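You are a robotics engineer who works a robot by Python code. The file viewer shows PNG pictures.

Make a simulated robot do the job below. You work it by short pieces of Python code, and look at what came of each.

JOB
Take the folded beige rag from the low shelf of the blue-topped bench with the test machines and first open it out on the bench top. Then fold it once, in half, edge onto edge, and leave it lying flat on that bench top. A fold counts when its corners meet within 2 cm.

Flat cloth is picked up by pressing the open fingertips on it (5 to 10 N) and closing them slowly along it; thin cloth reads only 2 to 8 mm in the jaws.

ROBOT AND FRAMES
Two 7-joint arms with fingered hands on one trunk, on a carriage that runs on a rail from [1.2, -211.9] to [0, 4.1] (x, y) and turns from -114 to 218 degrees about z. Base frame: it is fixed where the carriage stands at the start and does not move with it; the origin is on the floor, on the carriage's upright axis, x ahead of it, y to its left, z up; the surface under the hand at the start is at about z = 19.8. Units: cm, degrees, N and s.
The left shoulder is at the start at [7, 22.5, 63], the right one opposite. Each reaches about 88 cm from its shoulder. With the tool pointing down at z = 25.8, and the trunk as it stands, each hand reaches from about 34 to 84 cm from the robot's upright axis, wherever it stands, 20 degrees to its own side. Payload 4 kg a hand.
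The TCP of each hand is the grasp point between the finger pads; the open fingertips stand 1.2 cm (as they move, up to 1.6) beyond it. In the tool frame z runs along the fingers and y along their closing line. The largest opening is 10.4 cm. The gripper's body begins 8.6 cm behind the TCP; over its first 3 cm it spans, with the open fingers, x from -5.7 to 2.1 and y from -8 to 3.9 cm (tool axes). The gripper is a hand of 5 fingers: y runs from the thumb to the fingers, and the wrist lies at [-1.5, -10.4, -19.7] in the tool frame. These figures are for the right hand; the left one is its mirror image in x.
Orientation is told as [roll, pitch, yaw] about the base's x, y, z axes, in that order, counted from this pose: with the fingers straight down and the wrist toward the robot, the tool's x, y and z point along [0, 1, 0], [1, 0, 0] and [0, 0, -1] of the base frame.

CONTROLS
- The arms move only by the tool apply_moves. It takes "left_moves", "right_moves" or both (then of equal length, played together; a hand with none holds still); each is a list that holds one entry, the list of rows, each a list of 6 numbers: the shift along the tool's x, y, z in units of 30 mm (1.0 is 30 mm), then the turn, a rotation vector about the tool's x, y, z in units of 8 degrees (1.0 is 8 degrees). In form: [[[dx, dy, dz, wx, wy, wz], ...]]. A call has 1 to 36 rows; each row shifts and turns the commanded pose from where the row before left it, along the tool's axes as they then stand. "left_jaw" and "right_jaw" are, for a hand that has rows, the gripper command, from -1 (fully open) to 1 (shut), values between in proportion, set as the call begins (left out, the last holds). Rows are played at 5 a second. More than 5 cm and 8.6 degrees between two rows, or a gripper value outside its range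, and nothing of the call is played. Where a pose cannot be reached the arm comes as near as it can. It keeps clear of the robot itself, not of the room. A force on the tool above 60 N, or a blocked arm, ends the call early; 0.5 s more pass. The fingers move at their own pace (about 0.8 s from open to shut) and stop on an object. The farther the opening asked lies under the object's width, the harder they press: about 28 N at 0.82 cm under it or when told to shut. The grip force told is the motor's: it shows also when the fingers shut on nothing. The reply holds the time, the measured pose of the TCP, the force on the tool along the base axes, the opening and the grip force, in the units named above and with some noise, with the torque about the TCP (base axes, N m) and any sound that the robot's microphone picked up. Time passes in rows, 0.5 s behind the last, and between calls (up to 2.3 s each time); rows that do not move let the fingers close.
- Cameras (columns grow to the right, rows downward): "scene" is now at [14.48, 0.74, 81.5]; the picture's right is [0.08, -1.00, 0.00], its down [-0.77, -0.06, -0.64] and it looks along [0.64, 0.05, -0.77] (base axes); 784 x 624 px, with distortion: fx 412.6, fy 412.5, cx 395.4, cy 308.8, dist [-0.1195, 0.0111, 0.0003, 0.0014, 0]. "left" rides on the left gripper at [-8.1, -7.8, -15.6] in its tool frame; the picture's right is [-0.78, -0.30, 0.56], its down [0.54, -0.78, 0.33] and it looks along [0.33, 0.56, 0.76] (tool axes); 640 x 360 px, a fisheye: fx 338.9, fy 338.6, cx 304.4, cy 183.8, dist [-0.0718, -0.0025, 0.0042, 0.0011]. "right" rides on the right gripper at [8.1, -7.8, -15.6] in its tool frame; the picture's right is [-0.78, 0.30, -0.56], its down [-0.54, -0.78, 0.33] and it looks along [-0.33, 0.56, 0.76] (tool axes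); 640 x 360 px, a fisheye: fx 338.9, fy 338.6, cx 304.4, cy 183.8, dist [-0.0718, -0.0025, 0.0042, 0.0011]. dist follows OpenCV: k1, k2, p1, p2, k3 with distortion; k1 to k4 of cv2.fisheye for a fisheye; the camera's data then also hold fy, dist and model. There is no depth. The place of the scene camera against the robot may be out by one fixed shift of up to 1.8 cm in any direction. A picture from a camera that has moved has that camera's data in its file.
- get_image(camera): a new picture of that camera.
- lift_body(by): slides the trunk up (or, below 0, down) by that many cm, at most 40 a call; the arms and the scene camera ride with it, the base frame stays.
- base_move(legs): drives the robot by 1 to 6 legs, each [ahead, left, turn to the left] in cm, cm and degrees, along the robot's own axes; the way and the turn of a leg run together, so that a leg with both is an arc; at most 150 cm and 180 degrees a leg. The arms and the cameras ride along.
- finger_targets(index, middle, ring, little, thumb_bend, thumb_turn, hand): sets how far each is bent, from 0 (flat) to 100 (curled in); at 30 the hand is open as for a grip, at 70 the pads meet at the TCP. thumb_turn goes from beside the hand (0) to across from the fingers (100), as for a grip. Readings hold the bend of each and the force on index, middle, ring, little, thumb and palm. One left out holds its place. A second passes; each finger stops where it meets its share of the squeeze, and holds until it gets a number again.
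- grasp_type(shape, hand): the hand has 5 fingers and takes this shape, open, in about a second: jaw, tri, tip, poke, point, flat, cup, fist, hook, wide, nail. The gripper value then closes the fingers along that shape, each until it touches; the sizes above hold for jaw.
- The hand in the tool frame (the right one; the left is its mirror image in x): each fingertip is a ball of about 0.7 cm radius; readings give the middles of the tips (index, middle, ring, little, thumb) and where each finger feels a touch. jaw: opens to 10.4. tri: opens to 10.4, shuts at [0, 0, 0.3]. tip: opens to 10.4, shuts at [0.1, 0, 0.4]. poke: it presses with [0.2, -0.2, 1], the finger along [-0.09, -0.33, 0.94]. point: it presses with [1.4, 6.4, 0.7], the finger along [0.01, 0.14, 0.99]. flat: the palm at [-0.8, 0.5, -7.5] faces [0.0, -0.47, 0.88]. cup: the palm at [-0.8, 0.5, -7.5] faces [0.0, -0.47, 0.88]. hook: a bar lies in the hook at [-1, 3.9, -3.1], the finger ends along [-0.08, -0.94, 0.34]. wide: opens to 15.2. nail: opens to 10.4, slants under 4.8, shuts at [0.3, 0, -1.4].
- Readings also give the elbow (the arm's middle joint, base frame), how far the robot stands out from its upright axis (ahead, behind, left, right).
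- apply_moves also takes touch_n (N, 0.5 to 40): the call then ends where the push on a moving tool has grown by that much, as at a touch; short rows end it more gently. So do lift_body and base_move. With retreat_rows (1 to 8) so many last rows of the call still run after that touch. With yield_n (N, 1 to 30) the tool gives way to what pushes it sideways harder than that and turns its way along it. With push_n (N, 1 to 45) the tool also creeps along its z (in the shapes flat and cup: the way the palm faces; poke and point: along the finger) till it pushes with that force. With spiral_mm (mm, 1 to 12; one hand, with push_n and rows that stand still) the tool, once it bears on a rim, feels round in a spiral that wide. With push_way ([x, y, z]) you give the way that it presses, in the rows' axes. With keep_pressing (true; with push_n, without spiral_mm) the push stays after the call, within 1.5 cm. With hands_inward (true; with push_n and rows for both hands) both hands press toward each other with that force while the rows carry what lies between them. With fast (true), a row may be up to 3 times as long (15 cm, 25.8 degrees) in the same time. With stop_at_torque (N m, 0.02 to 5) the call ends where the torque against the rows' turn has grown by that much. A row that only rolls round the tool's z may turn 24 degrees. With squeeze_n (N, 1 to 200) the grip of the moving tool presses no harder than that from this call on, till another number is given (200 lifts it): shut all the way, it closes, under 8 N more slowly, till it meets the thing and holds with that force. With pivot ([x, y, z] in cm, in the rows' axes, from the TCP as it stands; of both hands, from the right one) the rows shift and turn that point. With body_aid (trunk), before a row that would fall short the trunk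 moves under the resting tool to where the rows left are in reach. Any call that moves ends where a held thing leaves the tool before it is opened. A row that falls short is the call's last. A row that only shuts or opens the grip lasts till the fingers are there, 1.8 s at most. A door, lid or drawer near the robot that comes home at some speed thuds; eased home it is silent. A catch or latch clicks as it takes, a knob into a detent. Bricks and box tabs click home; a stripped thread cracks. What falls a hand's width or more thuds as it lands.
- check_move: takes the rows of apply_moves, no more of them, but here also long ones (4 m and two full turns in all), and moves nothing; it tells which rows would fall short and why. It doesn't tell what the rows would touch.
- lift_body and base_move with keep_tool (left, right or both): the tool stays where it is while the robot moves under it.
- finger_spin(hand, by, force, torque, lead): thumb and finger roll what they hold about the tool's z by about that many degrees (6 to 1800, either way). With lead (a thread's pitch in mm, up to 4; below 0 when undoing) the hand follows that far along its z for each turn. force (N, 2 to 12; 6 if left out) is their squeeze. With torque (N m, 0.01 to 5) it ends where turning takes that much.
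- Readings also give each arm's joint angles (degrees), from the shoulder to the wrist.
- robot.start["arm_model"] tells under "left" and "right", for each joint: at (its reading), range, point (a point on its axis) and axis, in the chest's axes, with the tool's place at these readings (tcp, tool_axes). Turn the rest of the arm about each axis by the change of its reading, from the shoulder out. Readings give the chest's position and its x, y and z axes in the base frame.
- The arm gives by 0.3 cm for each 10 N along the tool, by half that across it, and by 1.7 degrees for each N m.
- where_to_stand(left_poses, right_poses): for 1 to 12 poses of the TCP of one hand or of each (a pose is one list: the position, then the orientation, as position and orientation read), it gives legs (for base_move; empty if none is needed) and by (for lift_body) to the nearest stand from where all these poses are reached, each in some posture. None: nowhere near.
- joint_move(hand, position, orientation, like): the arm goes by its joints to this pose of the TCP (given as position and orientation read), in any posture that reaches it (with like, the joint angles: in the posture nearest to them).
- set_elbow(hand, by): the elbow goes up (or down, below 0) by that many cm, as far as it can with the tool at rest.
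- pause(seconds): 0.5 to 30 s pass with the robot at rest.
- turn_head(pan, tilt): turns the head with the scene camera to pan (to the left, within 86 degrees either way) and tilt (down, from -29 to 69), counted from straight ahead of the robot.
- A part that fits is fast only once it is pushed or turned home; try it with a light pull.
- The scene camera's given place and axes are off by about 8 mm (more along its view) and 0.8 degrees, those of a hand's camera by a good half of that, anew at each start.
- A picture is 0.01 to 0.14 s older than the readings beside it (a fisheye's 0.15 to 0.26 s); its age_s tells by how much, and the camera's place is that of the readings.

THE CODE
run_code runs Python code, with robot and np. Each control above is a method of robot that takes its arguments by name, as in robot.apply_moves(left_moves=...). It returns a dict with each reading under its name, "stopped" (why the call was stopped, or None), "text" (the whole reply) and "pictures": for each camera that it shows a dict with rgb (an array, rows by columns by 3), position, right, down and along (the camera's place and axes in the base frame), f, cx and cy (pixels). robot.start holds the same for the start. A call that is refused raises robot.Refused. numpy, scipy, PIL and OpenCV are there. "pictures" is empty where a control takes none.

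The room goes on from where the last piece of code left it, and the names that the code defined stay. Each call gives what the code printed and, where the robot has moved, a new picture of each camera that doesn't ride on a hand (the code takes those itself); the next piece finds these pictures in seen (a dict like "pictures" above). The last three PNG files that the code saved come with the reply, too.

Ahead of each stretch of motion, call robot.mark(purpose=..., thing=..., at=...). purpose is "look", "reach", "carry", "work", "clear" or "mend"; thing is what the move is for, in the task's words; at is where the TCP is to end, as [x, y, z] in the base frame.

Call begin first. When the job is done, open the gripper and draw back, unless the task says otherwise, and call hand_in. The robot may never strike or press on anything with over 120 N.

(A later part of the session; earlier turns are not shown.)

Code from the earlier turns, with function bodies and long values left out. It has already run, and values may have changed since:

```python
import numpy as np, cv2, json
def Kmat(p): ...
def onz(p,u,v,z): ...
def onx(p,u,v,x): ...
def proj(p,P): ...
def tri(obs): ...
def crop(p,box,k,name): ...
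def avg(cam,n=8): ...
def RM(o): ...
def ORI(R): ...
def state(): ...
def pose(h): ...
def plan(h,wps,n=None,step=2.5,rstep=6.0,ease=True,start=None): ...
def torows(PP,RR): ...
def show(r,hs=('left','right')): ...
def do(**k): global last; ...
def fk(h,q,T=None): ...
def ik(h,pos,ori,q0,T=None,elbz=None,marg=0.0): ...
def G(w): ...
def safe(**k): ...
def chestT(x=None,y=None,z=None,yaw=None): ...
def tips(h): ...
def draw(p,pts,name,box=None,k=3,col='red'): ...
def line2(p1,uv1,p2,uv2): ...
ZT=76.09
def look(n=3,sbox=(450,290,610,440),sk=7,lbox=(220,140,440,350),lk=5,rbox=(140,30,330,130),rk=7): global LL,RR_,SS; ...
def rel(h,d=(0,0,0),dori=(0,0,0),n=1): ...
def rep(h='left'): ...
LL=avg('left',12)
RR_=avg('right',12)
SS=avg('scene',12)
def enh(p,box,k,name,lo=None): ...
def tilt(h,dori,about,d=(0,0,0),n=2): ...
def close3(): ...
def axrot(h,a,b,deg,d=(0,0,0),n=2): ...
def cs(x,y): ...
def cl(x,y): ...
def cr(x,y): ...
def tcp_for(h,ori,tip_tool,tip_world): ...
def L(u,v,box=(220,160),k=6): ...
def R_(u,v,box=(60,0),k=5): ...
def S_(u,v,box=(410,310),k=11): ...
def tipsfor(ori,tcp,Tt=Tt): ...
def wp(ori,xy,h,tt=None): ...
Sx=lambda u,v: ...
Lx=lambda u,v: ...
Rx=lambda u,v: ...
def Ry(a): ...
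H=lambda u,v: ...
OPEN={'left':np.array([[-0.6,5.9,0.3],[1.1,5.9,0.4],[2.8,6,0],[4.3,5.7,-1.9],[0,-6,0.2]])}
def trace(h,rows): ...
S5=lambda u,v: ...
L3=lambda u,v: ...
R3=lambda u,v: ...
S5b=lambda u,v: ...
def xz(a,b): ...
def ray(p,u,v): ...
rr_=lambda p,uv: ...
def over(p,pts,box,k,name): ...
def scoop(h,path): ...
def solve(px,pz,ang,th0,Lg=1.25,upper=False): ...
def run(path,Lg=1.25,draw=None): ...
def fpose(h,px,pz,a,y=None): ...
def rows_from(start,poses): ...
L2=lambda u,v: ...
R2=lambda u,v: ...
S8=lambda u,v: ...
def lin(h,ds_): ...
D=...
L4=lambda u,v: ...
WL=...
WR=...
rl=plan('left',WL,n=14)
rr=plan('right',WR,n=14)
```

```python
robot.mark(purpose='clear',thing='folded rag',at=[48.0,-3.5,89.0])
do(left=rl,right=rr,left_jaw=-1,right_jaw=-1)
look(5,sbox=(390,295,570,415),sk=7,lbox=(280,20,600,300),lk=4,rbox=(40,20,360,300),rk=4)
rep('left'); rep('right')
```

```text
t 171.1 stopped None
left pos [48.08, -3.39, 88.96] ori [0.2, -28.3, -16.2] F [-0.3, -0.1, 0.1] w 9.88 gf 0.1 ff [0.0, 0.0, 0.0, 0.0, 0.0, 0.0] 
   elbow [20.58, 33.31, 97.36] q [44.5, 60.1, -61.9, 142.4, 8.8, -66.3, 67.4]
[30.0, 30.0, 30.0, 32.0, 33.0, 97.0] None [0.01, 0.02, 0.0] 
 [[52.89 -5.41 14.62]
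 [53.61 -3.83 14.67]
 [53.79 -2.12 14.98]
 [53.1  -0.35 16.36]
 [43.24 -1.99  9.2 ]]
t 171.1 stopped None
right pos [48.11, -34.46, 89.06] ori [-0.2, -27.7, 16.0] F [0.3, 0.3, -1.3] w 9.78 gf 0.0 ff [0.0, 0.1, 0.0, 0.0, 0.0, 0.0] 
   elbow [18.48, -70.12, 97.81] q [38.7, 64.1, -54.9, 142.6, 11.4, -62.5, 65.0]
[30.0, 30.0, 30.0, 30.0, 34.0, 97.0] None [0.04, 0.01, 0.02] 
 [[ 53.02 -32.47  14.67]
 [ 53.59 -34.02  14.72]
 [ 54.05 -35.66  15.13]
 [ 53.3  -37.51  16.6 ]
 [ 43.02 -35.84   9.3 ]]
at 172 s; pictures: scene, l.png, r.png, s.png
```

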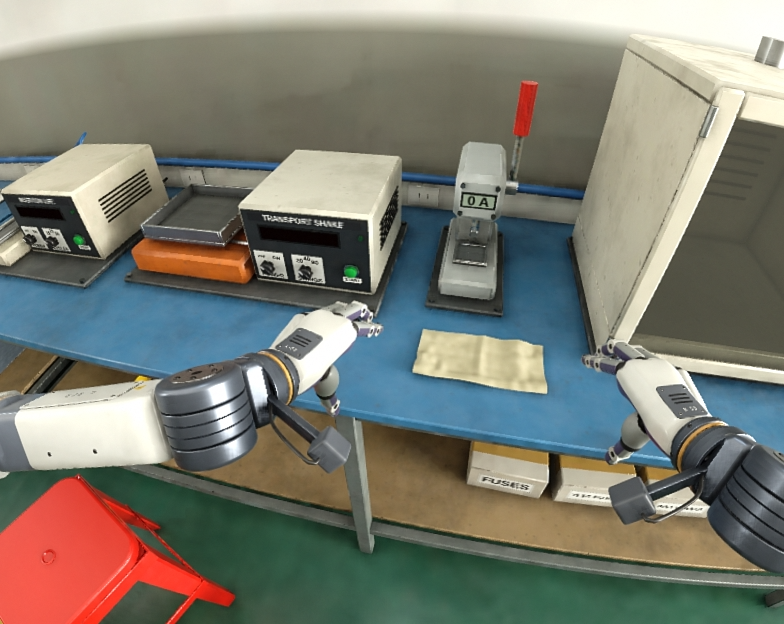

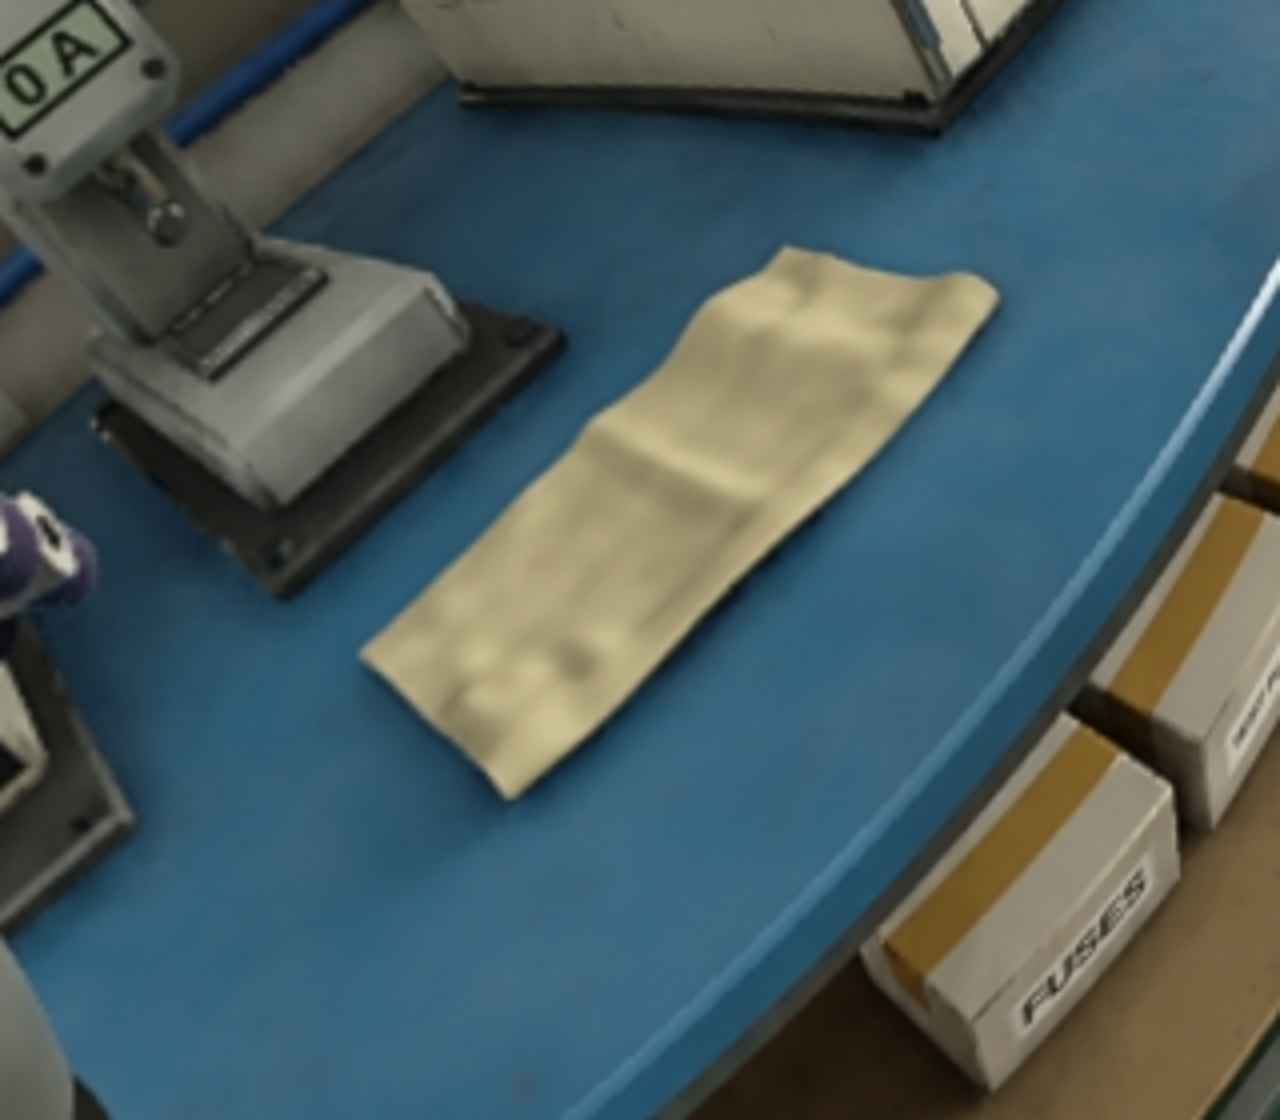

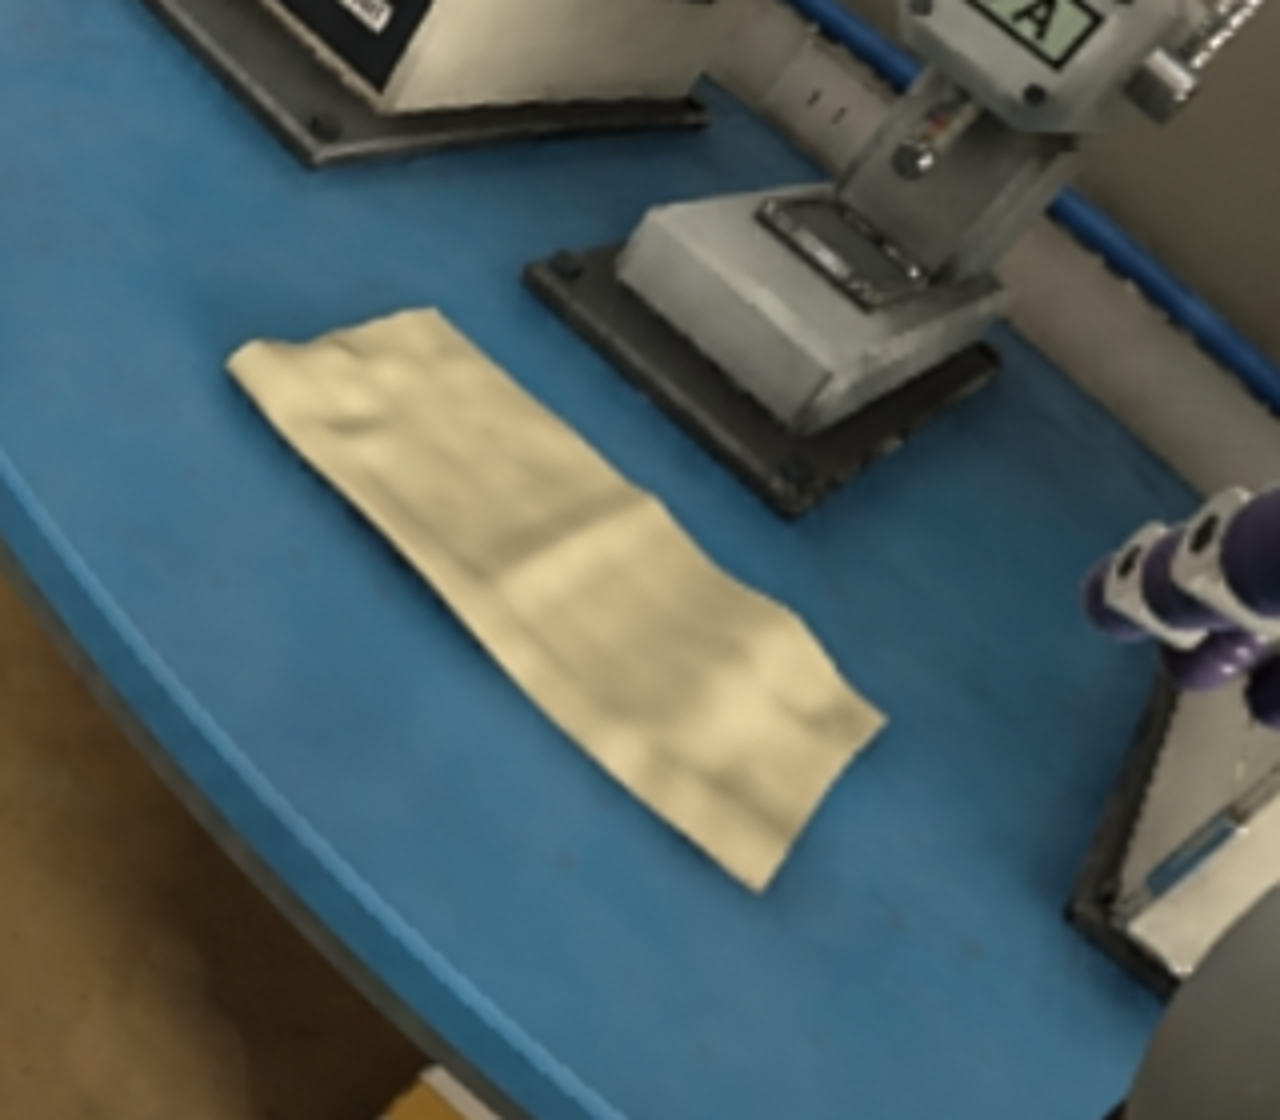

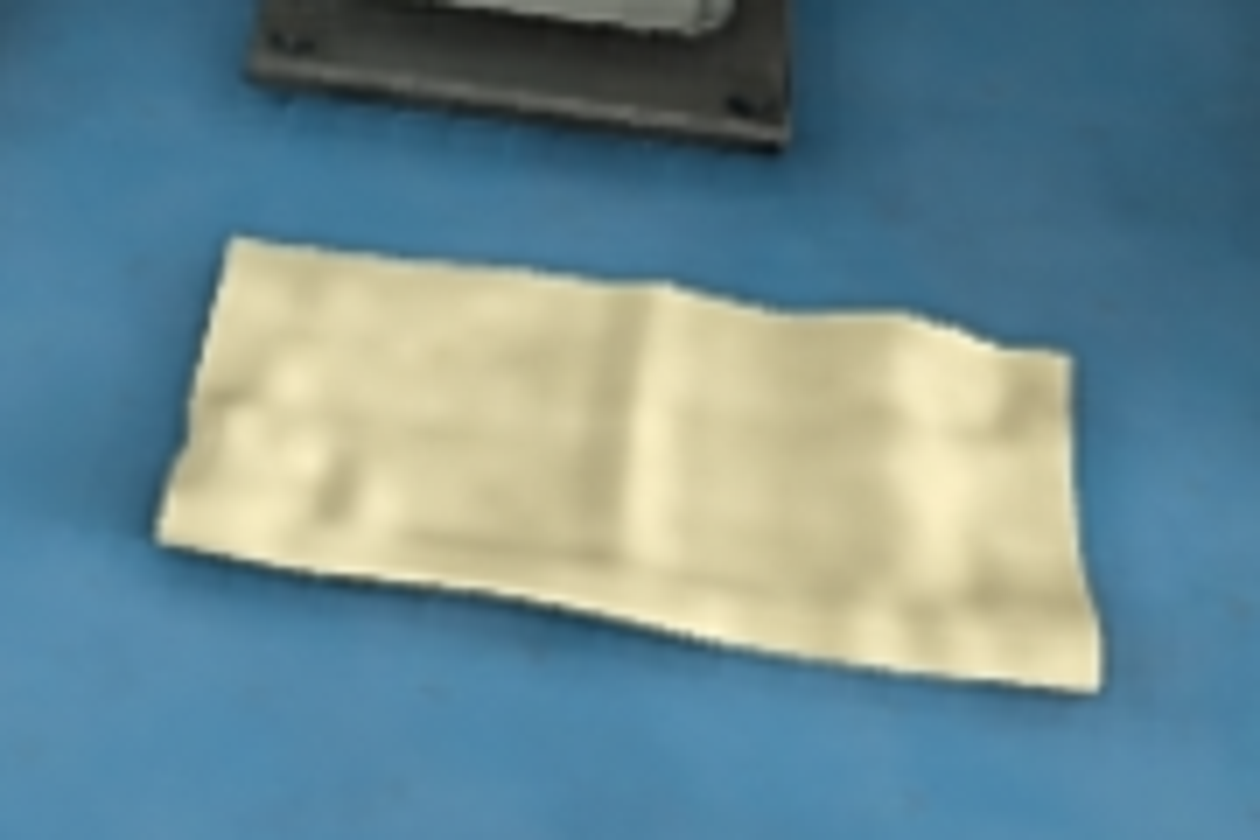

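```python
La=lambda u,v:L(u,v,(280,20),4); Ra=lambda u,v:R_(u,v,(40,20),4)
def ony(p,uv,y):
    o=np.array(p['position'],float); d=ray(p,*uv); q=o+d*(y-o[1])/d[1]; return np.round([q[0],q[2]-ZT],2)
yr=onz(LL,*La(785,246),ZT+0.45)[1]-0.3; yl=onz(RR_,*Ra(436,308),ZT+0.3)[1]
print('right end',yr,[ony(LL,La(*uv),yr).tolist() for uv in [(785,246),(860,266),(920,277),(965,272),(985,280),(999,297)]])
print('left end',yl,[ony(RR_,Ra(*uv),yl).tolist() for uv in [(436,308),(400,311),(310,341),(255,340),(240,348),(227,365)]])
print('ruck',tri([(LL,*La(710,298)),(RR_,*Ra(795,612)),(SS,*S_(910,315,(390,295),7))]),'crease',tri([(LL,*La(595,418)),(RR_,*Ra(655,495)),(SS,*S_(668,284,(390,295),7))]))
print('corners',tri([(LL,*La(358,655)),(RR_,*Ra(436,308)),(SS,*S_(232,236,(390,295),7))]),tri([(LL,*La(785,246)),(RR_,*Ra(888,718)),(SS,*S_(1072,354,(390,295),7))]))
print('fold ends',tri([(LL,*La(510,800)),(RR_,*Ra(227,365)),(SS,*S_(156,541,(390,295),7))]),tri([(LL,*La(999,297)),(RR_,*Ra(760,892)),(SS,*S_(1100,692,(390,295),7))]))
```

```text
right end -32.09150292156519 [[70.12, 0.18], [66.02, -0.05], [62.86, 0.07], [60.37, 0.74], [59.52, 0.6], [59.14, 0.04]]
left end -10.42763480875043 [[69.04, 0.3], [66.75, 0.65], [62.24, 0.46], [59.29, 1.24], [58.7, 1.1], [58.4, 0.56]]
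ruck (array([ 68.63, -27.01,  77.61]), [0.18, 0.22, 0.32]) crease (array([ 69.16, -20.97,  76.98]), [0.19, 0.19, 0.32])
corners (array([69.91, -9.71, 75.88]), [0.31, 0.23, 0.48]) (array([ 69.05, -31.35,  76.71]), [0.19, 0.28, 0.36])
fold ends (array([59.14, -9.64, 76.  ]), [0.33, 0.19, 0.49]) (array([ 58.61, -31.57,  76.45]), [0.12, 0.27, 0.35])
at 172 s; pictures: none, as the robot has not moved
```

Request:
hand_in()

```text
Handed in.
```

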